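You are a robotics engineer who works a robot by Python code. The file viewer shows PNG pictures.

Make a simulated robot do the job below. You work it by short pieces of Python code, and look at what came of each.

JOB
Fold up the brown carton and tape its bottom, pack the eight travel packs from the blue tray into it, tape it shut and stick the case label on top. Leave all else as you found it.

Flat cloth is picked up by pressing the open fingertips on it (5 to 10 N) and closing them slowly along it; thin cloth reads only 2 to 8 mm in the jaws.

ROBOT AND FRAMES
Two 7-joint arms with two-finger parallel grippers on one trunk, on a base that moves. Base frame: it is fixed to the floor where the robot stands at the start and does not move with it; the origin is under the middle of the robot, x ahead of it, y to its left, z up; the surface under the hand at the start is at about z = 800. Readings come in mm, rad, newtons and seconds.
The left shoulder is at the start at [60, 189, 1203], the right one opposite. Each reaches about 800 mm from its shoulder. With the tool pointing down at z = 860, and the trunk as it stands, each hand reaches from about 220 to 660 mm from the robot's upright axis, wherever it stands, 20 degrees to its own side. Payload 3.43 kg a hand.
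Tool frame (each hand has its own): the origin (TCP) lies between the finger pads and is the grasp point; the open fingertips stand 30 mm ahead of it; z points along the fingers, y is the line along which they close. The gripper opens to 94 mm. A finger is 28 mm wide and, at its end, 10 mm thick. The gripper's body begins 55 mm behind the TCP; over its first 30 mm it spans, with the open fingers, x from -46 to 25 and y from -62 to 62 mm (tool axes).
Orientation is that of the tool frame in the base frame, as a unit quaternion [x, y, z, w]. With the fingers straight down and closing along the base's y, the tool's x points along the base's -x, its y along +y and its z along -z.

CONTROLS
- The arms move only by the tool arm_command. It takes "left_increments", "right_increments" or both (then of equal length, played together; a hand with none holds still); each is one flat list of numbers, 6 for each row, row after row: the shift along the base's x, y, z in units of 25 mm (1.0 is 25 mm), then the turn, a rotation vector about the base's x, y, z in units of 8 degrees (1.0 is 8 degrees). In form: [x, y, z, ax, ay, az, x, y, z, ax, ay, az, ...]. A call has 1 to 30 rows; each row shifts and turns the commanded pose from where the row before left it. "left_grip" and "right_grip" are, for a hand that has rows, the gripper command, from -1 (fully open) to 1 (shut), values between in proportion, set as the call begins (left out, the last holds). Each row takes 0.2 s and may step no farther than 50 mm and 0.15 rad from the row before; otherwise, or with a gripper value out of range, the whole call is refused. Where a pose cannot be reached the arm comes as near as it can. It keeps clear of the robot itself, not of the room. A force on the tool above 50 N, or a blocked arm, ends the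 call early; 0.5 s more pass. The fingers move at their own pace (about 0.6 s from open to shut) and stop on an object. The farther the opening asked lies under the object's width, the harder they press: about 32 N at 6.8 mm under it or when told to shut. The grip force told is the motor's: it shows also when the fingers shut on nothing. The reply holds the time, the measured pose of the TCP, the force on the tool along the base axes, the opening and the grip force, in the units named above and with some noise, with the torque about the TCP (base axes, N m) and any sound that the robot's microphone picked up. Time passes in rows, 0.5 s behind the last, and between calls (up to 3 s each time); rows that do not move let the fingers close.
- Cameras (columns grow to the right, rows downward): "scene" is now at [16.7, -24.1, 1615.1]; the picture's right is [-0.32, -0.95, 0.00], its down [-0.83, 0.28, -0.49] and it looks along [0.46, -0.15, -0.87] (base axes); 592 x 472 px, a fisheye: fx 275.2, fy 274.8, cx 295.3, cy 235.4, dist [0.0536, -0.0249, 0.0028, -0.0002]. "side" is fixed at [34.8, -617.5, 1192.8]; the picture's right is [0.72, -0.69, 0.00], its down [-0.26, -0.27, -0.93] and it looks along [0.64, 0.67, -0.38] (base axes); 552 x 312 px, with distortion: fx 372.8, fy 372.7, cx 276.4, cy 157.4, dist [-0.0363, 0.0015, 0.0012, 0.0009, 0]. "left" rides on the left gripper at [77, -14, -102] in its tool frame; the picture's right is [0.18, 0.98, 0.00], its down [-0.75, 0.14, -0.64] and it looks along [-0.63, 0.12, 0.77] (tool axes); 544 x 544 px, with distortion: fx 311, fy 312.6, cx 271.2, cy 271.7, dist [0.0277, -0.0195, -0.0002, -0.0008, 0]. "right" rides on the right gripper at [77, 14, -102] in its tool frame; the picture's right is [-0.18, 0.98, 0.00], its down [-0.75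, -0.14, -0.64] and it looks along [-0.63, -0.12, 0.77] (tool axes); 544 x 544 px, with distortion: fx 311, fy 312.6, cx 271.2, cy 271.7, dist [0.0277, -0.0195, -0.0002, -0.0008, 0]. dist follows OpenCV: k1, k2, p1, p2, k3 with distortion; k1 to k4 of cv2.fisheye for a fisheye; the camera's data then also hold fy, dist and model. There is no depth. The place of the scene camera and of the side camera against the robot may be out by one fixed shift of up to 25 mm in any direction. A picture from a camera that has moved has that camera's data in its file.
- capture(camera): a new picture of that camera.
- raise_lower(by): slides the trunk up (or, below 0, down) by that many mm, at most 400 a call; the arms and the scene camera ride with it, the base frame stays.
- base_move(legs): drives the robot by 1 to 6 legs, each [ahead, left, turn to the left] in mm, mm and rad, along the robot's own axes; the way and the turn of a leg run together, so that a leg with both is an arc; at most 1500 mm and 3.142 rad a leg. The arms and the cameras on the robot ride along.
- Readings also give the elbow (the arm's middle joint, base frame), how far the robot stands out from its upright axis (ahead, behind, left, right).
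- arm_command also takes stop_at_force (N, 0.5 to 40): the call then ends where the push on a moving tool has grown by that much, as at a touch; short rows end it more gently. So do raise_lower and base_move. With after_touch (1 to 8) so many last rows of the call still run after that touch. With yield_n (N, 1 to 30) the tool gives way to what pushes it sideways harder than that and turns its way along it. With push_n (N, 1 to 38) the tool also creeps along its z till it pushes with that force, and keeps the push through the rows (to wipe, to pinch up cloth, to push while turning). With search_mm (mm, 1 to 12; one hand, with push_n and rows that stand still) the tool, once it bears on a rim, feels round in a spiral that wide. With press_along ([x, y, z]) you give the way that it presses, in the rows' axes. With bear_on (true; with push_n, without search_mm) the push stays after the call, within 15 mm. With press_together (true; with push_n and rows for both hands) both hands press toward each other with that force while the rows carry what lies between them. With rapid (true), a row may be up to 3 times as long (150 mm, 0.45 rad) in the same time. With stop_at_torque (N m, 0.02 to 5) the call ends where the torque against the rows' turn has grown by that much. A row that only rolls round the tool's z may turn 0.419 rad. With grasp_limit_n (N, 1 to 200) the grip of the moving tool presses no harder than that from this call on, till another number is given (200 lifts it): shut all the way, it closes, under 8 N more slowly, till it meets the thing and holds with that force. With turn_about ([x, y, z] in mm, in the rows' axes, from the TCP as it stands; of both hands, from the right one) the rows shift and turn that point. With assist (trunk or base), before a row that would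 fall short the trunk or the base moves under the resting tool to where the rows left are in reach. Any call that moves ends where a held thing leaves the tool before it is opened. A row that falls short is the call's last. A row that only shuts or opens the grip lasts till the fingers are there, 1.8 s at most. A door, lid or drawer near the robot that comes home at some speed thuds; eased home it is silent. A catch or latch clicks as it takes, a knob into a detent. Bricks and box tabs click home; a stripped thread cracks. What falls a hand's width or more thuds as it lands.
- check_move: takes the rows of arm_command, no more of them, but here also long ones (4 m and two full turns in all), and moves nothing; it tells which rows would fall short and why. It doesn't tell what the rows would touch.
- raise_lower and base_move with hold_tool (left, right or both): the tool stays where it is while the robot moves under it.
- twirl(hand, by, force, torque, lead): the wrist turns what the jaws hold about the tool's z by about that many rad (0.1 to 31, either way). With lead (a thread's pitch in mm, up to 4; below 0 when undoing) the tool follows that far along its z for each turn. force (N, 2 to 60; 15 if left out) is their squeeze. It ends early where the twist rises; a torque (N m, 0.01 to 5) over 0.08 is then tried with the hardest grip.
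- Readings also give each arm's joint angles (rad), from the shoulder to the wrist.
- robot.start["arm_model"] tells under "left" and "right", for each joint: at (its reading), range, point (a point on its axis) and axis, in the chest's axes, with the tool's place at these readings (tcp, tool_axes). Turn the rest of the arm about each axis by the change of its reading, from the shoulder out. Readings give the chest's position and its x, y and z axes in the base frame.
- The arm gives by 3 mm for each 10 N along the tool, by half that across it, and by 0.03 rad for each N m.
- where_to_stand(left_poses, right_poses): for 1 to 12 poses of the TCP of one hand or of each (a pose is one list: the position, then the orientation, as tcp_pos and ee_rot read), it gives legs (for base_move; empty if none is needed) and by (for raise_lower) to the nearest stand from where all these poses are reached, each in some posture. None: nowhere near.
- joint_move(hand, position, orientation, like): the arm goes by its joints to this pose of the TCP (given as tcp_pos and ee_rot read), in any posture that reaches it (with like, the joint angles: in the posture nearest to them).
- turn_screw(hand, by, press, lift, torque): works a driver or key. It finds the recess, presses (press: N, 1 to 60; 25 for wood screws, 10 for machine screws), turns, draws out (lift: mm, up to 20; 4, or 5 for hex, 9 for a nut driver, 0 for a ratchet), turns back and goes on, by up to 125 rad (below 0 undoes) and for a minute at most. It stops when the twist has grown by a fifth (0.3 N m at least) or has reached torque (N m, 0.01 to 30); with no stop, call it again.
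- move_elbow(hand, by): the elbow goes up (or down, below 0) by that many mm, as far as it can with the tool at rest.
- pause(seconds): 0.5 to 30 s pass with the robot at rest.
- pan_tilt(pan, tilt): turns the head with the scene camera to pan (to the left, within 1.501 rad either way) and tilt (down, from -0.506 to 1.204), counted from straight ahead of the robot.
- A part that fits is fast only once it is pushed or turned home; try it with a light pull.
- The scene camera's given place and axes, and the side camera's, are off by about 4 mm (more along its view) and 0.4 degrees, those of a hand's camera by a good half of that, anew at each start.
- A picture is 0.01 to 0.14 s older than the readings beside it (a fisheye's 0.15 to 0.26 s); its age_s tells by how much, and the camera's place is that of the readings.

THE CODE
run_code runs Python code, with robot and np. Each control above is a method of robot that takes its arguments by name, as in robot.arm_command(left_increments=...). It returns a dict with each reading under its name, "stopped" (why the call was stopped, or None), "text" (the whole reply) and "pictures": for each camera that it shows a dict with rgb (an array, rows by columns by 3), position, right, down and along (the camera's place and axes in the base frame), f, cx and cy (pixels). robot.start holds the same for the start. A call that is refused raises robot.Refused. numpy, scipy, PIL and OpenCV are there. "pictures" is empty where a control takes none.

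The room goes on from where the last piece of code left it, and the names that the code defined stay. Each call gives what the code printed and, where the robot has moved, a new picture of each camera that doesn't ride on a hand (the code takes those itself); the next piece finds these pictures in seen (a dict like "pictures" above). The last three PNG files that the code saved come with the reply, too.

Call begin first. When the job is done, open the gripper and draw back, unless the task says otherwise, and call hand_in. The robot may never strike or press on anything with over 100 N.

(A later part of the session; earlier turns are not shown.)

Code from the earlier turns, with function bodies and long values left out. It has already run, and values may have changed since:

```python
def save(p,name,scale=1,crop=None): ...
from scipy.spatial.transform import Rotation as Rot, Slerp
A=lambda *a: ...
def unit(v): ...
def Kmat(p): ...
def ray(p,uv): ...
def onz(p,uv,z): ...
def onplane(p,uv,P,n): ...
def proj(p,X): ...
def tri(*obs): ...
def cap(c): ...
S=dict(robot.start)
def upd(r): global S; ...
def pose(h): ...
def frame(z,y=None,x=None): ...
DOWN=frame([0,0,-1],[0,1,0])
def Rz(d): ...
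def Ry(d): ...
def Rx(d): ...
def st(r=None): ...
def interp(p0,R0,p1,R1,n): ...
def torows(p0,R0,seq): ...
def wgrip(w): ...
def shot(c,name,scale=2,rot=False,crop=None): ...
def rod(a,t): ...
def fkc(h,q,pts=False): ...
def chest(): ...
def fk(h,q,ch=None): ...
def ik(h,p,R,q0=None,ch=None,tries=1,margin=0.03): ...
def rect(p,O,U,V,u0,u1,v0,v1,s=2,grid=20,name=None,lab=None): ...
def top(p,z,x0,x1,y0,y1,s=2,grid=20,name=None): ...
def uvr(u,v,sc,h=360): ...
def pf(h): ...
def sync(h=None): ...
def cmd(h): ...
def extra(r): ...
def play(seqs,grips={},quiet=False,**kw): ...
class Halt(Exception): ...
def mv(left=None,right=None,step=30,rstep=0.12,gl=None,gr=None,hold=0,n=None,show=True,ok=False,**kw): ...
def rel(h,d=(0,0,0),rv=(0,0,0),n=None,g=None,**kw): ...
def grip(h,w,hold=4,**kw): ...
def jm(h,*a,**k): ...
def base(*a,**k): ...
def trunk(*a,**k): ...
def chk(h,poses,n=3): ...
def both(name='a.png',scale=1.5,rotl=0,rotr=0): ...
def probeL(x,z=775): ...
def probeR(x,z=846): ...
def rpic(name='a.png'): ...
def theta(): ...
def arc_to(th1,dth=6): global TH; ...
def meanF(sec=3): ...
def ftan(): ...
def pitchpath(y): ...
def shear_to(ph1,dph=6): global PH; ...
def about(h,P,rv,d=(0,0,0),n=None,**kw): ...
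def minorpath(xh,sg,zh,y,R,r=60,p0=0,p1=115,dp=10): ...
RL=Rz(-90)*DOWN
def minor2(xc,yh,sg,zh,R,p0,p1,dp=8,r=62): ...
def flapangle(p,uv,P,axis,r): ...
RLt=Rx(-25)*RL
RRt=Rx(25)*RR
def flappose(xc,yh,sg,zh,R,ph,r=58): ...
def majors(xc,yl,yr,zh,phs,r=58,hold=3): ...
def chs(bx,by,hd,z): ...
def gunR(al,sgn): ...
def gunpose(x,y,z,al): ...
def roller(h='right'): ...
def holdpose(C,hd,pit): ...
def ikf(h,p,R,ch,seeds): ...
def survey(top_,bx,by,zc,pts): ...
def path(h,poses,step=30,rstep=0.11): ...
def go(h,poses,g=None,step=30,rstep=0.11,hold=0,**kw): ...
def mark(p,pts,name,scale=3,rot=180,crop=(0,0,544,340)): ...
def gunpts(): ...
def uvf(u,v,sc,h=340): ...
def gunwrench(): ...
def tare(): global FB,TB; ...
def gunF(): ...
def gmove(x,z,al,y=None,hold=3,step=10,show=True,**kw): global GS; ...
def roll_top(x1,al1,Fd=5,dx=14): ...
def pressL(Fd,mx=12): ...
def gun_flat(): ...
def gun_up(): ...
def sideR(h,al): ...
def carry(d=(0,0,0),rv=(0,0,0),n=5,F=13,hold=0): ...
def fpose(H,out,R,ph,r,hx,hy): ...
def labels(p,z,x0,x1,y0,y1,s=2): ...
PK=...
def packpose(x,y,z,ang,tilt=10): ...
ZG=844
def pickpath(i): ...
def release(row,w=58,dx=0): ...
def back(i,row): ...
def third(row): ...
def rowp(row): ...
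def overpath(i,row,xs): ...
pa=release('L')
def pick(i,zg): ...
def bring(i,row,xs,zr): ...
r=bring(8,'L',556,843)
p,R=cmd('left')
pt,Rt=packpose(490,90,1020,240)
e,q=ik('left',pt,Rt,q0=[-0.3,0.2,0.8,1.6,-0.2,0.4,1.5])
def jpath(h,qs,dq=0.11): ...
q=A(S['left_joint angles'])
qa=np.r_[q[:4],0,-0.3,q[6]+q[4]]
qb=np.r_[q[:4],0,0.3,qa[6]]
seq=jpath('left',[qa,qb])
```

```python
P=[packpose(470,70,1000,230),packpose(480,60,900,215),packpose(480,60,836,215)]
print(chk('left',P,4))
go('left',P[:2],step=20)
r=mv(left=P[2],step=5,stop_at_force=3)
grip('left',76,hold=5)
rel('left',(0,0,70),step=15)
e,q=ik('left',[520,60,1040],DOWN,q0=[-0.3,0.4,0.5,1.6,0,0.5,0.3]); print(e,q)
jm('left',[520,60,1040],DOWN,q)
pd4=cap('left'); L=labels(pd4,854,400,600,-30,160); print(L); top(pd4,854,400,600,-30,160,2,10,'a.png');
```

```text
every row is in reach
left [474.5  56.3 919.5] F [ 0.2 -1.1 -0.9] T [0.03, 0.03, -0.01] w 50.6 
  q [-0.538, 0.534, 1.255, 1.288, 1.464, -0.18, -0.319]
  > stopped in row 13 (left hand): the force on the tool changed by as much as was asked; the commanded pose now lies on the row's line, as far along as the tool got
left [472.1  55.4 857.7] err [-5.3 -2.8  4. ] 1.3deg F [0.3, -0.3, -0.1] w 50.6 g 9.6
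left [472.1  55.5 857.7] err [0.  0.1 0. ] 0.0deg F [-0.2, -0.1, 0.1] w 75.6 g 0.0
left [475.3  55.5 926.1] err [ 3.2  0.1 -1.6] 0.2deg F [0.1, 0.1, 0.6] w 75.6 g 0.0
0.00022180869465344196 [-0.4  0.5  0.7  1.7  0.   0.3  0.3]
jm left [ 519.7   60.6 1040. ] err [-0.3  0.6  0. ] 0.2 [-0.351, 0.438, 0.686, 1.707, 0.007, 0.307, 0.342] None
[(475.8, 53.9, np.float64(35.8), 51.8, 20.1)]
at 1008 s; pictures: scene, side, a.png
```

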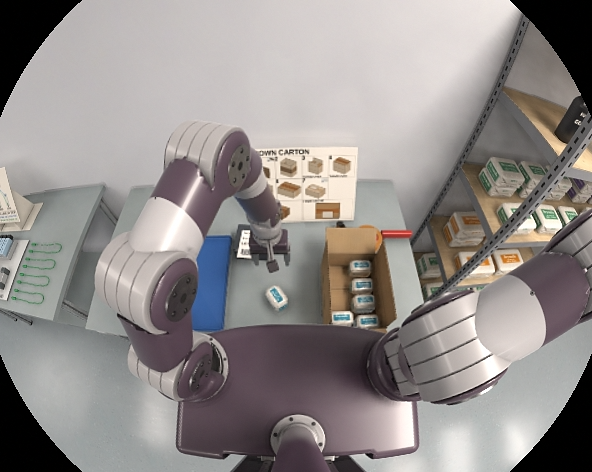

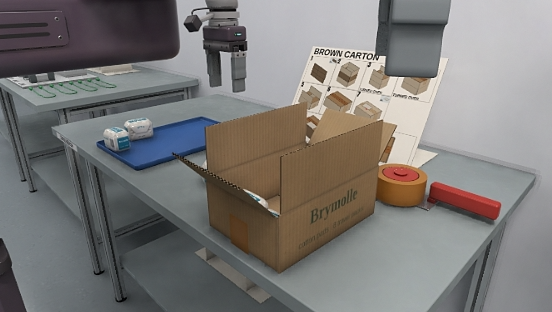

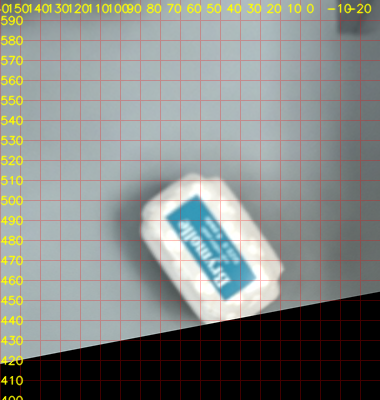

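```python
rel('left',(20,0,20))
base([-90,-50,0]); trunk(-75)
PK[8]=(475.8,53.9,215.8)
pick(8,835); print(S['left_joint angles'])
go('left',[packpose(476,54,900,215.8)],step=15)
trunk(75)
yb,ab=rowp('L')
P=[packpose(480,20,1045,255),packpose(465,yb,1045,ab),packpose(465,yb,985,ab),packpose(556,yb,ZG+70,ab)]
t=chk('left',P+[packpose(556,yb,843,ab)],4); print(t)
if 'every row' in t:
    go('left',P,rstep=0.09,step=22)
    r=mv(left=packpose(556,yb,843,ab),step=8,stop_at_force=4)
    if not r['stopped']:
        pa=release('L',60); top(pa,861,330,630,-300,-100,3,10,'a.png')
```

```text
left [ 539.5   58.2 1060.6] err [-0.2 -2.4  0.6] 0.1deg F [-0.5, 0.1, -0.4] w 75.6 g 0.1
base [47.1, -65.2, 0.006] chest [48.9, -64.9, 1304.1] None
chest [49.2, -63.3, 1229.2] None
left [471.6  52.  917.4] F [-0.1 -0.5  0.1] T [0.03, -0.02, 0.02] w 73.6 
  q [-0.279, 0.454, 0.935, 1.442, -0.611, 0.244, 1.492]
left [473.6  51.8 850.2] err [ 0.3 -0.3 -2.5] 0.3deg F [0.6, 0.5, -0.2] w 73.6 g 0.0
left [473.1  51.9 851.5] err [-0.2 -0.2 -1.2] 0.2deg F [0.9, 0.1, 0.1] w 54.7 g 10.1
[-0.276, 0.614, 1.084, 1.182, -0.733, 0.204, 1.614]
left [471.8  52.1 915.6] F [ 0.1 -0.1 -0.5] T [-0.01, -0.04, 0.01] w 54.7 
  q [-0.281, 0.445, 0.963, 1.419, -0.6, 0.244, 1.482]
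chest [51.0, -64.6, 1301.8] None
left hand would fall short: row 18, 19, 20 (row 18: joint 6 at its end (1 is at the shoulder); short by 19.0 mm and 0.0 rad; the last pose is in reach with the trunk moved by -100.0 mm; with assist the robot looks for a place from which the rows are in reach)
at 1023 s; pictures: scene, side
```

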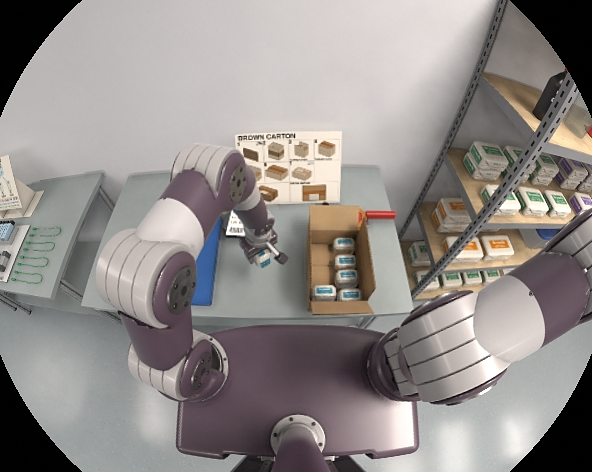

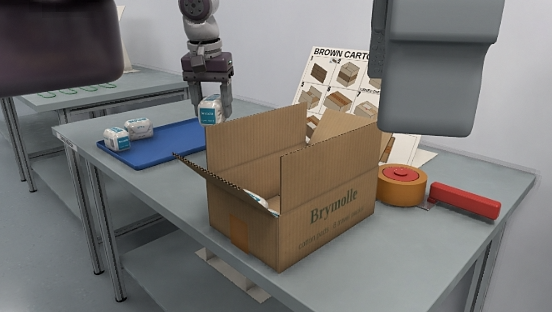

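```python
go('left',[packpose(470,30,1030,245)],step=20,rstep=0.09)
base([85,45,-0.006]); trunk(-20)
P=[packpose(490,0,1045,260),packpose(465,yb,1045,ab),packpose(465,yb,985,ab),packpose(556,yb,ZG+70,ab)]
t=chk('left',P+[packpose(556,yb,843,ab)],4); print(t)
if 'every row' in t:
    go('left',P,rstep=0.09,step=22)
    r=mv(left=packpose(556,yb,842,ab),step=8,stop_at_force=4)
    if not r['stopped']:
        pa=release('L',61); top(pa,861,330,630,-300,-100,3,10,'a.png')
```

```text
left [ 467.5   25.3 1047.8] F [-0.4 -0.9 -0.3] T [-0.04, -0.01, 0.02] w 54.7 
  q [-0.365, 0.353, 0.857, 1.466, -0.377, 0.483, 1.834]
base [129.5, -14.6, -0.001] chest [134.4, -18.3, 1302.3] None
chest [132.0, -19.3, 1285.8] None
every row is in reach
left [ 554.6 -152.4  932.7] F [ 0.  -0.4 -0.6] T [-0.03, -0.01, 0.03] w 54.7 
  q [-0.777, 1.122, 0.51, 0.761, -0.159, 0.878, 2.461]
left [ 554.7 -155.4  859.7] err [-1.3  0.7 -0. ] 0.4deg F [0.6, -0.8, -0.8] w 54.7 g 9.9
left [ 554.4 -155.1  859.8] F [ 0.8 -0.1  0.5] T [0.0, -0.02, -0.01] w 60.8 
left [ 466.3 -153.9 1037.5] F [-0.4  0.5  0.6] T [-0.01, 0.01, 0.01] w 60.8 
  q [-0.92, 0.634, 0.6, 1.234, -0.145, 0.815, 2.599]
at 1040 s; pictures: scene, side, a.png
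```

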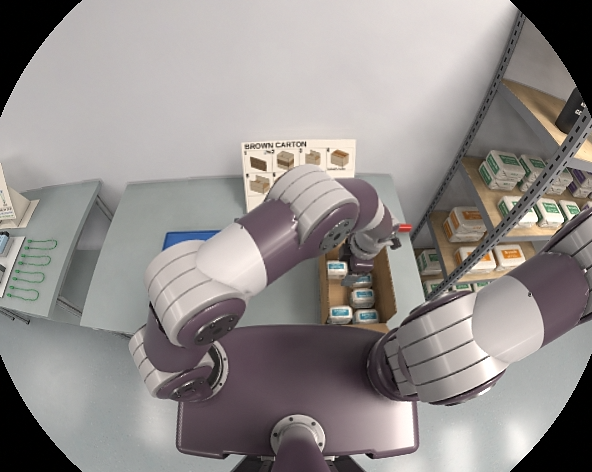

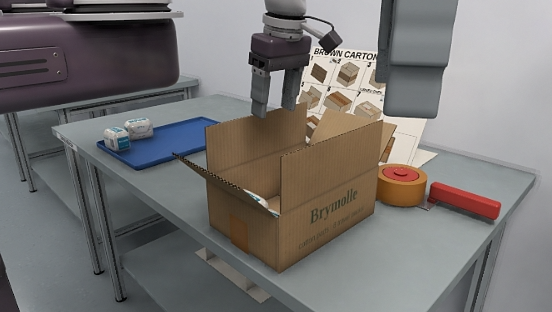

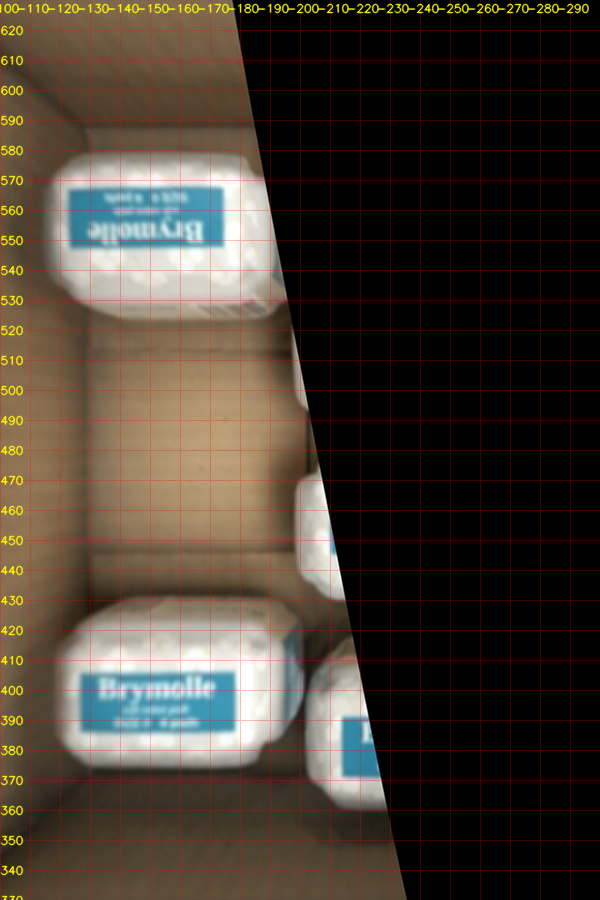

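```python
def back(i,row):
    yb,ab=rowp(row); a=PK[i][2]
    go('left',[packpose(465,yb,1035,ab),packpose(540,60,1035,(a+ab)/2),packpose(540,250,1010,a+0.2*(ab-a))],rstep=0.14,step=40)
def bring(i,row,xs,zr):
    x,y,a=PK[i]; yb,ab=rowp(row)
    go('left',[packpose(x,y,ZG+60,a)],step=15)
    P=[packpose(530,300,985,a+0.2*(ab-a)),packpose(535,40,1045,a+0.7*(ab-a)),packpose(470,yb,1045,ab),packpose(470,yb,985,ab),packpose(xs,yb,ZG+70,ab)]
    go('left',P,rstep=0.09,step=22)
    return mv(left=packpose(xs,yb,zr,ab),step=8,stop_at_force=4)
back(3,'L'); pick(3,837); r=bring(3,'L',477,844)
if r['stopped']: raise Halt('touched')
mv(left=packpose(511,yb,844,ab),step=4,hold=1)
mv(left=packpose(447,yb,844,ab),step=4,hold=1)
mv(left=packpose(449,yb,841,ab),step=4,hold=1)
pa=release('L',61)
top(pa,861,330,630,-300,-100,3,10,'a.png');
```

```text
left [ 536.7  245.4 1029.2] F [ 0.4 -0.5  0.1] T [0.0, 0.04, 0.03] w 60.8 
  q [0.215, 0.667, 0.134, 2.166, -0.401, 0.003, 0.4]
left [470.8 465.3 916.7] F [-0.7  1.  -1. ] T [0.03, -0.02, 0.0] w 73.7 
  q [0.888, 1.255, -0.208, 1.925, -2.049, -0.168, 1.056]
left [468.6 465.8 853.1] err [-0.3  2.4 -1.6] 0.2deg F [0.4, -0.2, -0.3] w 73.7 g 0.0
left [469.5 464.6 853.9] err [ 0.6  1.2 -0.8] 0.5deg F [-0.1, -1.3, 2.0] w 54.9 g 9.8
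left [470.7 466.3 921.2] F [-1.2  0.1  0.4] T [-0.02, -0.01, -0.01] w 54.9 
  q [0.885, 1.23, -0.188, 1.925, -2.07, -0.162, 1.073]
left [ 476.8 -154.6  931.3] F [ 0.4 -0.4 -0.6] T [0.01, 0.02, -0.02] w 54.8 
  q [-0.899, 1.192, 0.012, 1.48, -0.188, 0.606, 2.634]
left [ 477.1 -154.2  861. ] err [ 0.1  1.9 -0.7] 0.4deg F [-1.0, 0.0, -0.9] w 54.8 g 9.6
left [ 510.9 -156.4  859.8] err [-0.1 -0.3 -1.9] 0.1deg F [0.1, -0.1, 0.0] w 54.8 g 9.7
left [ 447.  -154.1  859.8] err [ 0.   2.  -1.9] 0.3deg F [-0.1, -0.4, 0.2] w 54.8 g 10.0
left [ 450.  -154.   857.6] err [ 1.   2.1 -1.1] 0.3deg F [0.2, -0.2, 0.7] w 54.8 g 9.6
left [ 449.9 -153.9  857.6] F [ 0.4 -0.2  0.7] T [0.01, -0.02, -0.03] w 60.9 
left [ 466.6 -154.2 1035.8] F [-0.8  0.2 -0.9] T [-0.04, 0.0, 0.0] w 60.9 
  q [-0.916, 0.89, 0.04, 1.623, -0.155, 0.73, 2.615]
at 1079 s; pictures: scene, side, a.png
```

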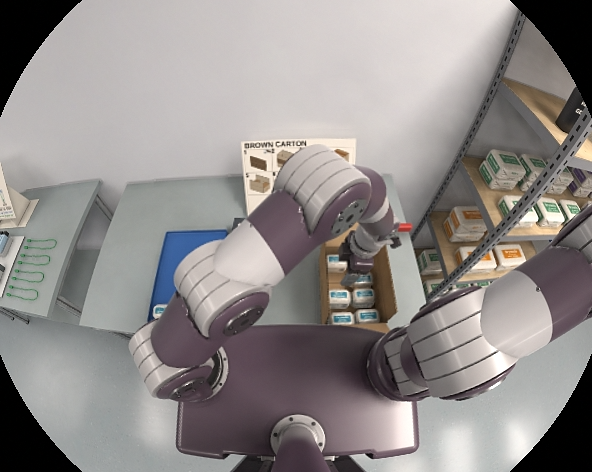

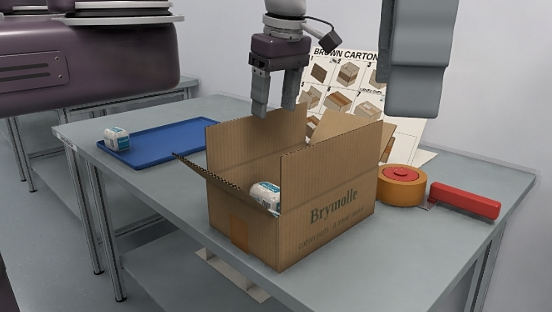

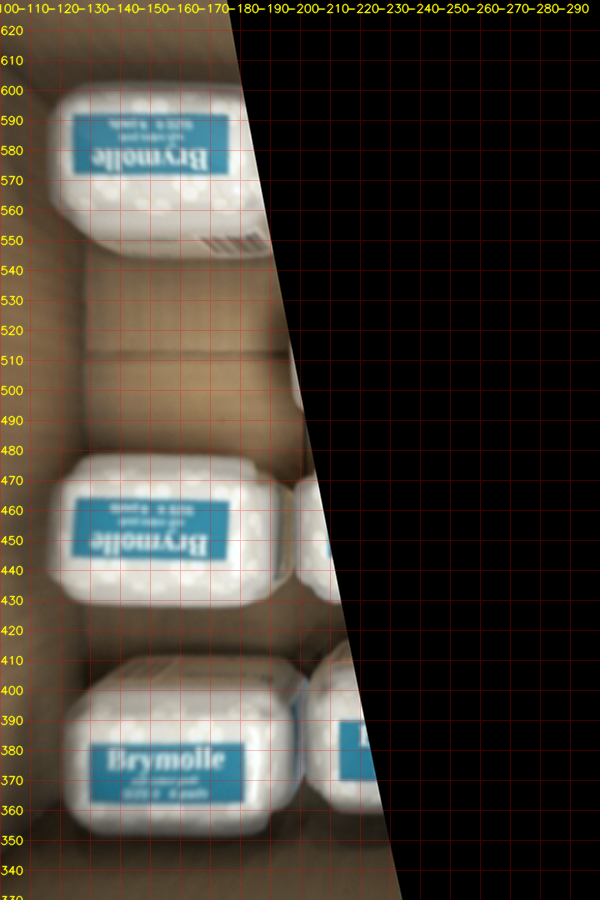

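```python
s=cap('side'); off=A(-28,-22,0)
print(proj(s,[A(372,-155,861)-off,A(453,-150,861)-off,A(380,-240,861)-off,A(348,-108,900)-off,A(348,-284,900)-off]))
save(s,'b.png',5,(190,120,340,250))
go('left',[(A(400,-170,1075),Rz(10)*DOWN)])
pa2=shot('left','a.png',2,True,(0,0,544,340))
for z in (861,868): print(z,[tuple(map(float,t)) for t in labels(pa2,z,330,630,-300,-100)],[tuple(map(float,t)) for t in labels(pa,z,330,630,-300,-100)])
```

```text
[[236.4 201.7]
 [267.1 187. ]
 [271.4 217.6]
 [209.4 178.4]
 [275.7 214. ]]
left [ 401.9 -169.1 1075.6] F [ 0.5 -0.5  0.4] T [0.02, 0.04, 0.01] w 60.9 
  q [-1.016, 0.653, 0.099, 1.857, 0.002, 0.531, 1.189]
861 [(374.2, -158.5, 90.0, 50.5, 19.0), (454.6, -153.0, 88.7, 50.6, 17.9), (583.5, -153.5, 90.0, 50.5, 18.5)] [(371.8, -156.2, 90.0, 51.0, 19.0), (453.0, -151.0, 90.0, 51.5, 19.5), (581.2, -150.8, 90.0, 51.0, 19.0)]
868 [(373.2, -159.2, 90.0, 50.0, 19.0), (451.7, -154.0, 89.0, 49.6, 17.6), (577.8, -154.5, 90.0, 49.5, 18.0)] [(374.8, -158.8, 90.0, 49.0, 19.0), (453.8, -153.2, 90.0, 50.0, 19.0), (578.8, -153.5, 90.0, 49.5, 19.0)]
at 1083 s; pictures: scene, side, b.png, a.png
```

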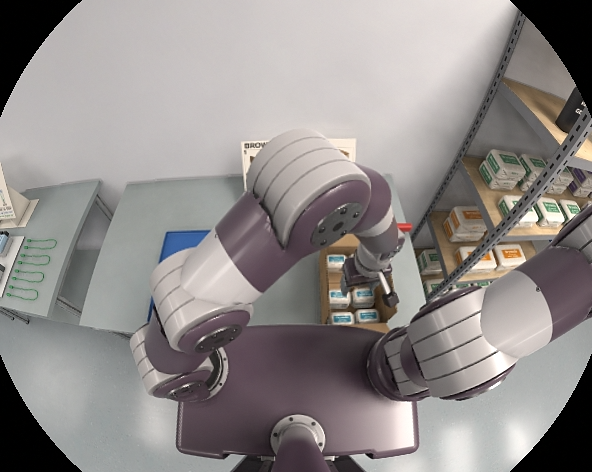

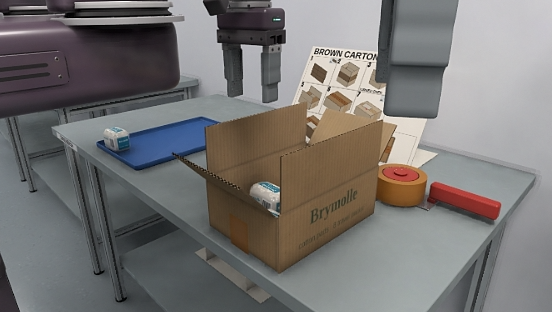

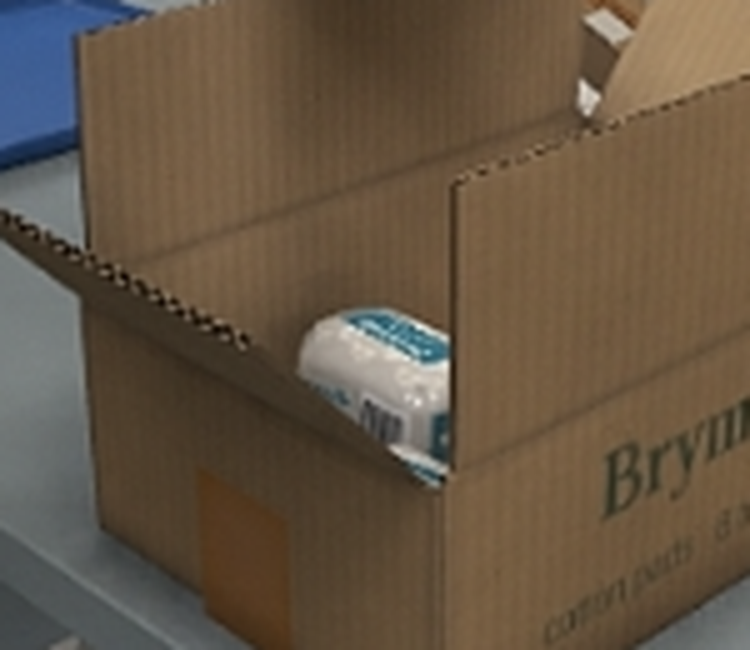

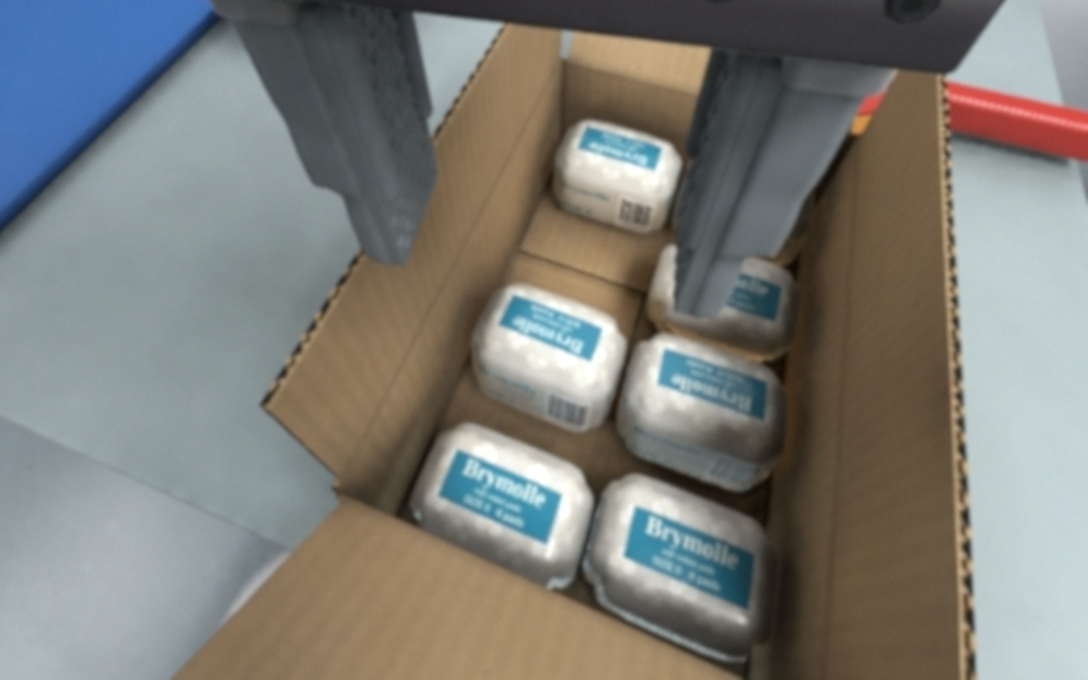

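```python
go('left',[packpose(470,yb,1035,ab),packpose(480,yb,960,ab),packpose(517,yb,900,ab)],g=wgrip(2))
r=mv(left=packpose(517,yb,840,ab),step=8,stop_at_force=4)
mv(left=packpose(473,yb,840,ab),step=4,hold=1)
mv(left=packpose(490,yb,845,ab),step=8); 
go('left',[packpose(490,yb,930,ab),packpose(470,yb,1020,ab)])
pa=cap('left'); print([tuple(map(float,t)) for t in labels(pa,861,330,630,-300,-100)]); top(pa,861,330,630,-300,-100,2,10,'a.png')
back(1,'L'); pick(1,837); print(S['left_joint angles'])
```

```text
left [ 516.3 -153.6  919.4] F [-0.8  0.1 -0.2] T [0.01, -0.02, -0.01] w 2.7 
  q [-0.834, 1.229, 0.103, 1.26, -0.187, 0.686, 2.56]
left [ 517.6 -155.3  858.3] err [0.6 0.8 0.6] 0.2deg F [-0.7, -0.2, 0.0] w 2.7 g 0.1
left [ 474.  -155.1  857.9] err [1.  1.  0.2] 0.3deg F [1.4, -0.2, -1.0] w 2.7 g 0.0
left [ 490.6 -154.8  862.7] err [ 0.6  1.3 -0. ] 0.3deg F [-0.1, -1.2, -0.3] w 2.7 g 0.1
left [ 470.1 -154.6 1037.4] F [-0.1 -0.7  0.1] T [0.01, 0.01, -0.02] w 2.7 
  q [-0.911, 0.84, 0.154, 1.534, -0.159, 0.756, 2.608]
[(372.5, -156.8, 90.0, 51.0, 19.5), (432.5, -149.0, 81.9, 51.9, 20.2), (582.0, -151.0, 90.0, 51.5, 19.5)]
left [ 541.4  247.8 1030. ] F [-0.5  0.  -0.1] T [-0.01, -0.01, 0.01] w 2.7 
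  q [0.12, 0.609, 0.314, 1.902, -0.513, 0.353, 2.007]
left [384.7 418.1 918.2] F [ 0.   0.3 -0.2] T [0.01, 0.01, 0.02] w 73.8 
  q [0.826, 0.407, 1.23, 1.374, -1.457, 0.127, 2.283]
left [388.1 414.9 853. ] err [ 2.3  1.  -1.7] 0.1deg F [1.0, -0.5, -0.2] w 73.8 g 0.0
left [388.2 414.9 853.4] err [ 2.4  1.  -1.3] 0.1deg F [-1.0, 0.3, 1.7] w 54.5 g 9.9
[0.812, 0.585, 1.391, 1.037, -1.468, 0.129, 2.307]
at 1107 s; pictures: scene, side, a.png
```

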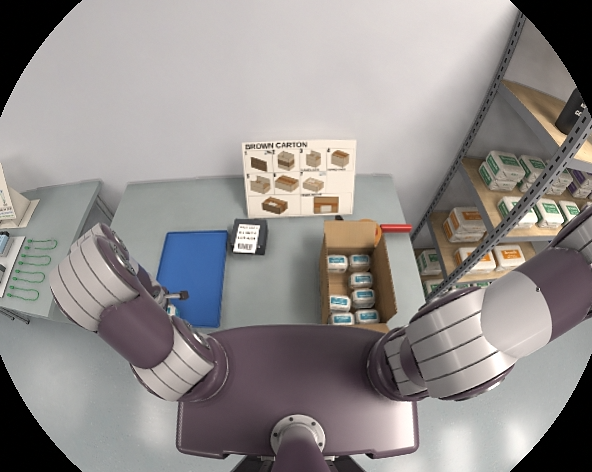

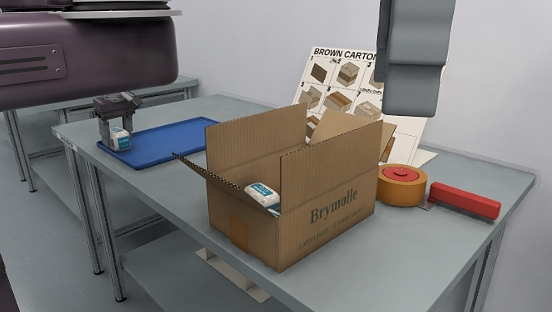

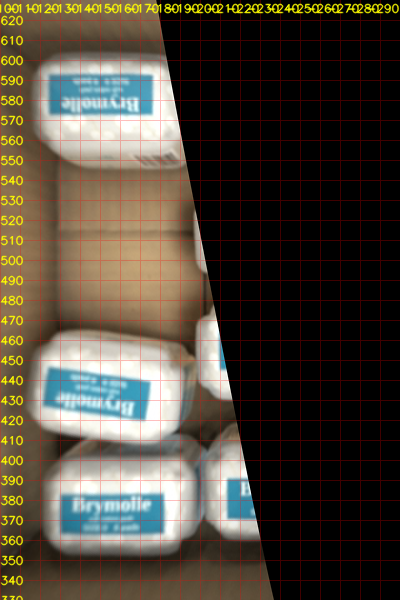

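```python
r=bring(1,'L',510,842)
if r['stopped']: raise Halt('touched')
pa=release('L',60)
go('left',[(A(400,-180,1090),Rz(10)*DOWN)],g=-1)
pa2=shot('left','a.png',2,True,(0,0,544,340))
```

```text
left [387.2 415.9 920.8] F [-1.  -0.2 -0.8] T [-0.01, -0.01, 0.0] w 54.5 
  q [0.812, 0.394, 1.236, 1.372, -1.379, 0.136, 2.217]
left [ 510.9 -154.3  931.7] F [ 0.9 -0.1 -0.6] T [0.02, 0.02, -0.01] w 54.5 
  q [-0.841, 1.126, 0.295, 1.159, -0.173, 0.698, 2.557]
left [ 511.2 -154.6  858.9] err [ 1.2  1.5 -0.8] 0.3deg F [0.7, 0.0, -0.1] w 54.5 g 9.9
left [ 510.9 -154.5  859.1] F [ 0.3 -0.5  0.2] T [0.01, 0.0, 0.01] w 59.7 
left [ 467.6 -155.4 1035.8] F [ 0.3 -0.2  0.6] T [-0.01, -0.01, -0.01] w 59.7 
  q [-0.916, 0.77, 0.342, 1.415, -0.152, 0.756, 2.608]
left [ 401.  -178.  1087.8] F [ 0.3  0.4 -0.3] T [-0.04, 0.01, -0.01] w 93.9 
  q [-1.028, 0.513, 0.38, 1.651, 0.002, 0.597, 1.203]
at 1130 s; pictures: scene, side, a.png
```

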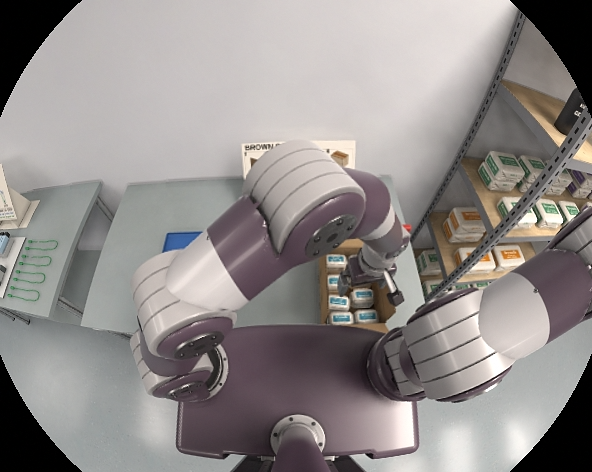

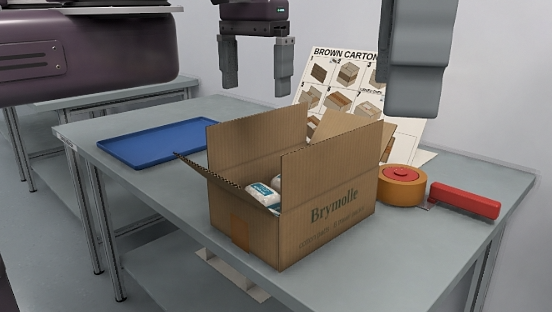

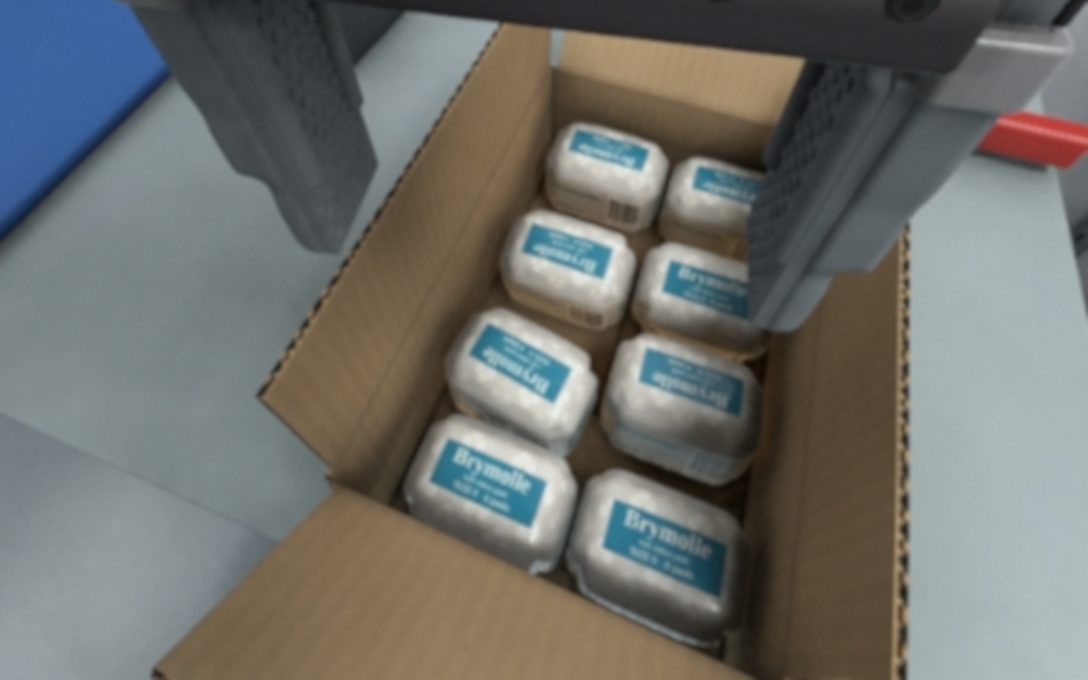

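```python
pa=cap('left'); top(pa,991,320,640,-320,-60,2,20,'a.png')
def minor_in(H,inn,R,hx,hy,p0=-52,p1=110):
    inn=A(inn); M=R.as_matrix(); seq=[]; h=hx*abs(M[:,0]@inn)+hy*abs(M[:,1]@inn)
    for ph in np.arange(p0,0,6):
        a=np.radians(ph); E=A(H)+89*(inn*np.sin(a)+A(0,0,np.cos(a)))
        seq.append((E-inn*(h+2)+A(0,0,-20+30),R))
    for ph in list(np.arange(2,p1,7))+[p1]:
        a=np.radians(ph); k=np.clip((ph-75)/30,0,1); r=69-7*np.clip(ph/40,0,1); rr=r-22*k
        z=2*np.sin(a)+(r if ph<=90 else rr)*np.cos(a)
        seq.append((A(H)+inn*(rr*np.sin(a)-2*np.cos(a)+h*(2*k-1))+A(0,0,z+30),R))
    return seq
go('left',[(A(400,-103,1060),DOWN)],g=wgrip(36))
seqF=minor_in([609,-196,900],[-1,0,0],DOWN,14,0); print(seqF[0][0],seqF[-1][0])
print(chk('right',[(A(480,-400,1100),Rz(-30)*DOWN),(A(620,-240,1050),DOWN),(seqF[0][0]+A(12,0,45),DOWN),(seqF[0][0]+A(12,0,0),DOWN),seqF[9],seqF[-1]],4))
```

```text
left [ 400.1 -102.  1058. ] F [-0.1 -0.6  0.7] T [-0.02, -0.02, 0.04] w 78.7 
  q [-0.911, 0.408, 0.506, 1.85, 0.016, 0.377, 0.895]
[ 695.1 -196.   964.8] [ 556.7 -196.   918.2]
every row is in reach
at 1132 s; pictures: scene, side, a.png
```

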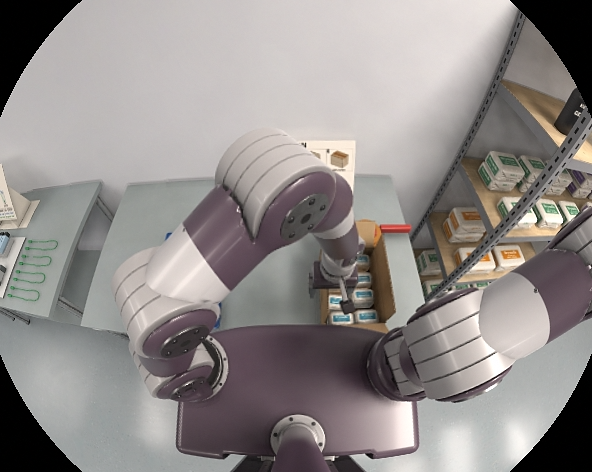

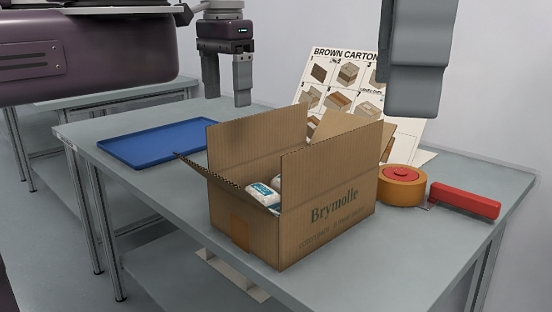

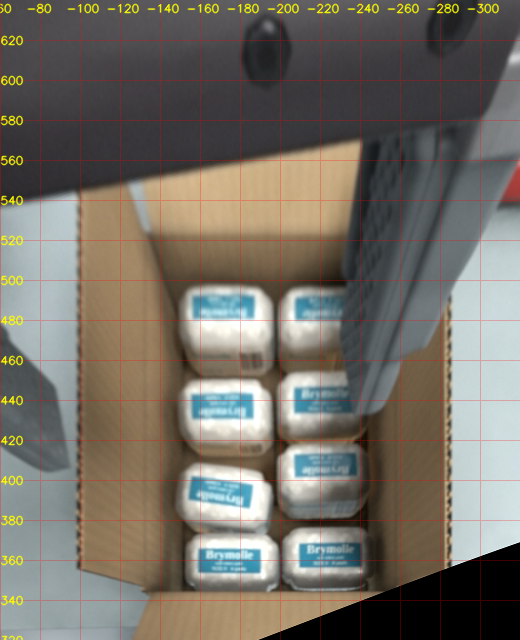

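```python
rel('left',g=wgrip(36),hold=5,grasp_limit_n=200)
mv(left=([405,-100,969],DOWN),step=15,hold=1)
rel('left',g=1,hold=5)
seqF=minor_in([612,-193,900],[-1,0,0],DOWN,14,0)
go('right',[(A(480,-400,1100),Rz(-30)*DOWN),(A(620,-240,1050),DOWN),(seqF[0][0]+A(10,0,60),DOWN)],g=wgrip(60))
r=mv(right=(seqF[0][0]+A(10,0,0),DOWN),step=10,stop_at_force=4)
if r['stopped']: raise Halt('touched')
play({'right':seqF[:12]+[seqF[11]]*2}); st()
```

```text
left [ 400.1 -102.4 1058.5] err [ 0.1  0.6 -1.5] 0.3deg F [0.4, 0.1, 0.2] w 35.7 g 0.0
left [405.3 -98.7 968.1] err [ 0.3  1.3 -0.9] 0.3deg F [0.3, -0.6, -0.1] w 35.7 g 0.0
left [405.6 -99.1 968.5] err [ 0.6  0.9 -0.5] 0.2deg F [0.3, -1.6, -0.1] w 7.0 g 32.0
right [ 708.6 -192.3 1026.7] F [-0.1 -0.2 -0.4] T [0.03, 0.0, 0.04] w 59.7 
  q [-0.028, 0.913, 0.545, 0.826, 0.002, 0.857, 0.026]
right [ 708.2 -192.3  966.9] err [0.1 0.7 2.1] 0.1deg F [0.4, 0.4, 0.1] w 59.7 g 0.0
left [405.6 -98.7 970.1] z [-0.0, -0.0, -1.0] y [-0.0, 1.0, 0.0] F [-2.4, -1.4, 0.6] T [-0.07, 0.28, -0.13] w 7.0 g 32.5
right [ 609.1 -191.6  995.9] z [0.0, 0.0, -1.0] y [-0.0, 1.0, -0.0] F [1.5, -0.2, 0.2] T [-0.01, -0.06, 0.02] w 59.7 g 0.1
t 1149.7 stopped None
at 1150 s; pictures: scene, side
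```

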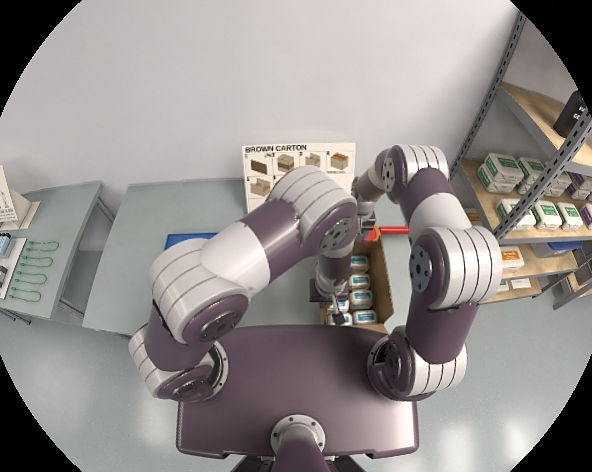

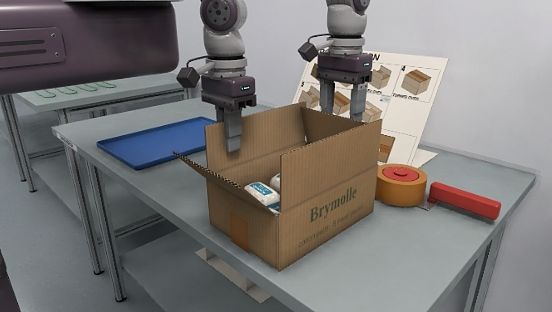

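```python
r=play({'right':seqF[12:]+[seqF[-1]]*4}); st()
rel('right',(15,0,50),step=15); 
go('right',[(A(590,-230,1060),DOWN),(A(500,-400,1100),DOWN)])
grip('left',36,hold=5); rel('left',(0,0,80))
go('left',[(A(420,-170,1090),DOWN)],g=-1)
pa=cap('left'); top(pa,991,320,640,-320,-60,2,20,'a.png');
```

```text
left [405.7 -97.4 969.2] z [-0.0, 0.0, -1.0] y [0.0, 1.0, 0.0] F [-2.3, -0.6, -1.0] T [-0.01, 0.31, -0.06] w 7.0 g 31.9
right [ 559.4 -191.2  923.1] z [0.0, 0.0, -1.0] y [-0.0, 1.0, -0.0] F [1.3, -0.9, 5.0] T [-0.07, -0.12, -0.01] w 59.6 g 0.1
t 1153.4 stopped None
right [ 575.9 -193.3  970.9] err [ 1.2 -0.3  2.7] 0.2deg F [0.2, 0.0, 0.0] w 60.0 g 0.0
right [ 501.  -397.2 1098.9] F [ 0.8 -0.2  0. ] T [-0.01, -0.02, -0.03] w 60.0 
  q [0.553, 0.145, 0.866, 1.511, 0.005, 0.62, -0.559]
left [406.1 -97.7 969.1] err [1.1 2.3 0.1] 0.5deg F [-0.3, -1.3, 0.4] w 36.1 g 0.0
left [ 404.7  -98.8 1047.4] err [-0.3  1.2 -1.6] 0.5deg F [-0.3, -0.6, -0.4] w 36.1 g 0.1
left [ 419.1 -171.2 1087.5] F [-0.1 -0.6  0.3] T [0.04, -0.02, 0.0] w 94.0 
  q [-0.981, 0.524, 0.386, 1.623, 0.002, 0.618, 0.984]
at 1161 s; pictures: scene, side, a.png
```

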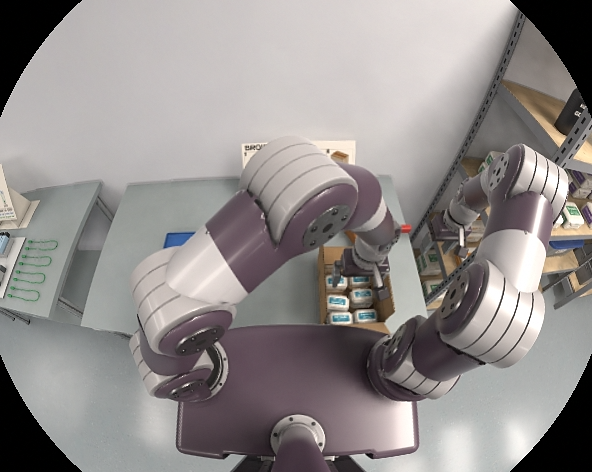

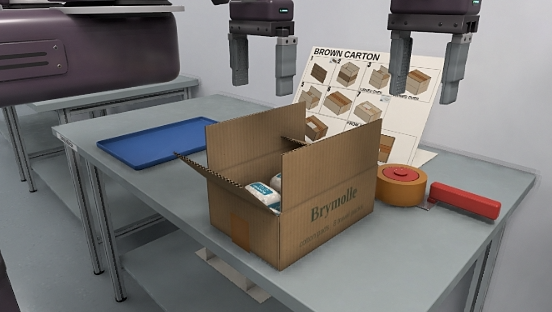

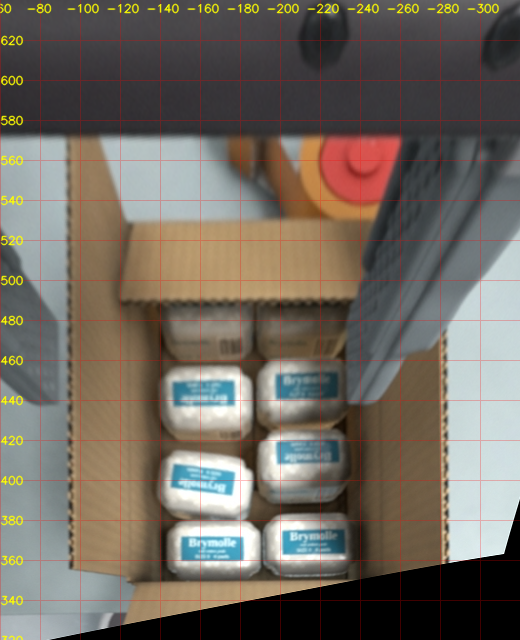

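```python
go('left',[(A(480,80,1110),DOWN)],g=wgrip(60))
base([-115,-172,0]); trunk(-35)
go('right',[(A(560,-283,1060),DOWN)],g=wgrip(36),hold=2)
mv(right=([560,-283,969],DOWN),step=15,hold=1)
rel('right',g=1,hold=5)
seqN=minor_in([351,-189,900],[1,0,0],DOWN,14,0,p1=116); print(seqN[0][0],seqN[-1][0])
P=[(A(330,-150,1060),DOWN),(seqN[0][0]+A(-10,0,60),DOWN),(seqN[0][0]+A(-10,0,0),DOWN),seqN[9],seqN[-1]]
print(chk('left',P,4))
```

```text
left [ 481.2   83.3 1110.9] F [ 0.1 -0.2  0.2] T [-0.01, -0.02, 0.0] w 60.3 
  q [-0.286, 0.18, 0.504, 2.016, 0.014, 0.449, 0.279]
base [16.8, -190.2, -0.008] chest [23.6, -190.1, 1288.0] None
chest [23.0, -190.8, 1254.5] None
right [ 559.1 -283.4 1060.7] F [ 0.5 -0.2  0.3] T [0.0, 0.02, -0.01] w 36.2 
  q [-0.201, 0.611, 0.607, 1.023, 0.002, 0.899, 0.199]
right [ 559.7 -283.6  970. ] err [-0.3 -0.6  1. ] 0.3deg F [-0.2, -0.3, 0.1] w 36.2 g 0.2
right [ 559.7 -283.2  970.2] err [-0.3 -0.2  1.2] 0.3deg F [-0.4, 1.5, 0.2] w 7.1 g 32.5
[ 264.9 -189.   964.8] [ 401.8 -189.   914.3]
left hand would fall short: row 7, 8, 9, 10, 11, 12 (row 7: the arm would meet the robot's body; short by 16.0 mm and 0.0 rad; another posture of the arm reaches the last pose; with assist the robot looks for a place from which the rows are in reach)
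at 1174 s; pictures: scene, side
```

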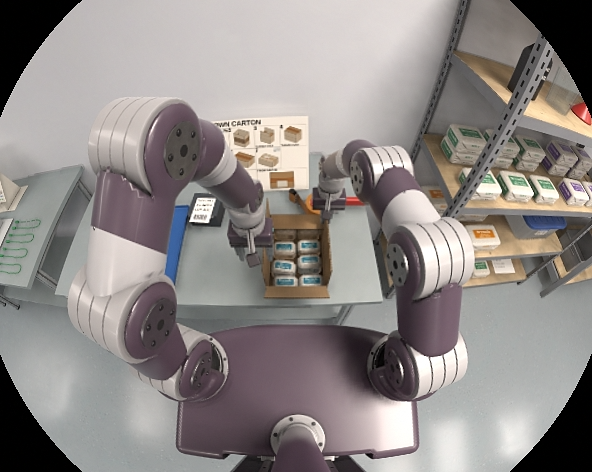

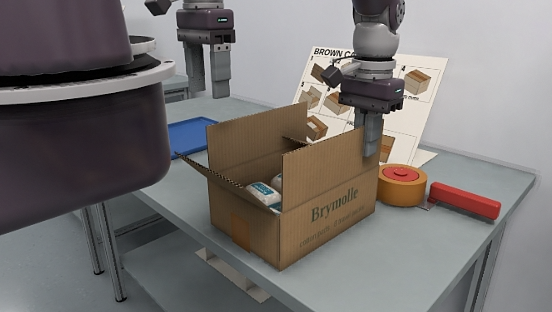

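```python
RV=Rz(-179)*DOWN
seqN=minor_in([351,-189,900],[1,0,0],RV,14,0,p1=116)
P=[(A(340,-120,1070),RL),(A(300,-180,1060),RV),(seqN[0][0]+A(-8,0,60),RV),(seqN[0][0]+A(-8,0,0),RV),seqN[9],seqN[-1]]
t=chk('left',P,4); print(t)
if 'every row' in t:
    go('left',P[:3])
    r=mv(left=P[3],step=10,stop_at_force=4)
    if r['stopped']: raise Halt('touched')
    play({'left':seqN[:12]+[seqN[11]]*2}); st()
    if abs(S['left_contact_force'][0])<8:
        play({'left':seqN[12:]+[seqN[-1]]*4}); st()
```

```text
every row is in reach
left [ 256.6 -188.2 1021.9] F [-0.4 -1.1  0.1] T [0.0, 0.0, 0.03] w 60.3 
  q [-0.826, 0.197, 0.658, 2.107, -0.01, 0.185, -2.279]
left [ 256.3 -190.5  963.4] err [-0.6 -1.5 -1.4] 0.4deg F [0.3, -0.3, 0.5] w 60.3 g 0.0
left [ 351.7 -191.9  992.7] z [-0.0, 0.0, -1.0] y [0.02, -1.0, -0.0] F [-0.8, 0.8, 0.5] T [-0.01, 0.03, -0.02] w 60.3 g 0.1
right [ 559.7 -284.1  970.2] z [-0.0, 0.0, -1.0] y [0.0, 1.0, 0.0] F [1.4, -0.3, 0.0] T [-0.08, -0.04, 0.02] w 7.1 g 31.8
t 1188.2 stopped None
left [ 400.6 -190.2  918.1] z [-0.01, 0.01, -1.0] y [0.02, -1.0, -0.01] F [-2.0, 1.4, 11.0] T [0.15, 0.23, 0.01] w 60.0 g 0.2
right [ 559.9 -284.   970.2] z [-0.0, 0.0, -1.0] y [0.01, 1.0, 0.0] F [2.8, -1.0, 0.3] T [-0.05, 0.08, -0.02] w 7.1 g 31.7
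t 1192.1 stopped None
at 1192 s; pictures: scene, side
```

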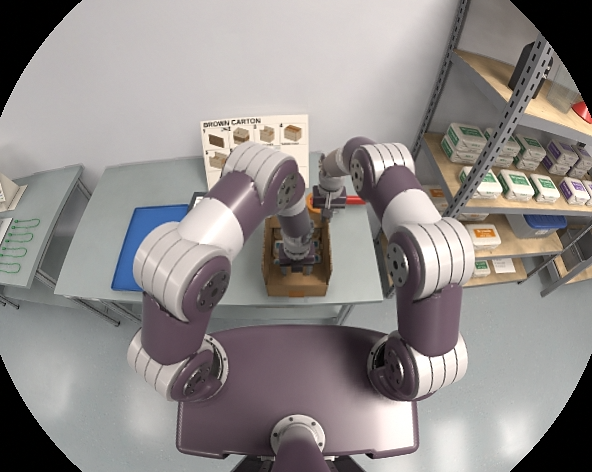

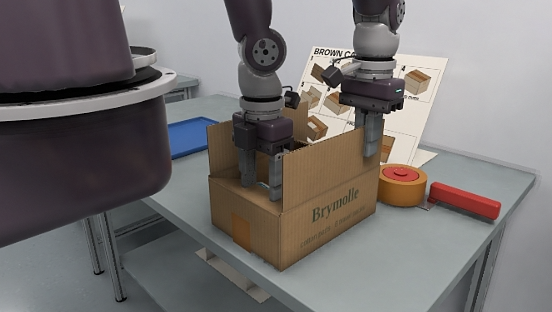

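```python
import inspect
st()
```

```text
left [ 400.6 -190.2  918.1] z [-0.01, 0.01, -1.0] y [0.02, -1.0, -0.01] F [-2.0, 1.4, 11.0] T [0.15, 0.23, 0.01] w 60.0 g 0.2
right [ 559.9 -284.   970.2] z [-0.0, 0.0, -1.0] y [0.01, 1.0, 0.0] F [2.8, -1.0, 0.3] T [-0.05, 0.08, -0.02] w 7.1 g 31.7
t 1192.1 stopped None
at 1192 s; pictures: none, as the robot has not moved
```

```python
rel('left',(0,0,140),step=25)
grip('right',36,hold=5)
rel('right',(0,0,80))
print(RLt.as_matrix().round(2)); print(RRt.as_matrix().round(2))
print(S['left_joint angles'],S['right_joint angles'])
both('a.png')
```

```text
left [ 399.4 -190.2 1053. ] err [-2.4 -1.2 -1.3] 0.1deg F [0.0, 0.3, 0.5] w 60.0 g 0.1
right [ 559.5 -284.1  969.9] err [-0.5 -1.1  0.9] 0.3deg F [0.2, -0.7, -0.6] w 35.9 g 0.0
right [ 561.4 -286.5 1047.9] err [ 1.4 -3.5 -1.1] 0.3deg F [0.8, -0.3, 0.1] w 35.9 g 0.0
[[-0.   1.   0. ]
 [ 0.9  0.  -0.4]
 [-0.4 -0.  -0.9]]
[[-0.  -1.   0. ]
 [-0.9  0.   0.4]
 [-0.4  0.  -0.9]]
[-0.541, 0.358, 0.499, 1.745, -0.007, 0.539, -2.571] [-0.197, 0.637, 0.569, 1.052, 0.002, 0.883, 0.187]
at 1196 s; pictures: scene, side, a.png
```

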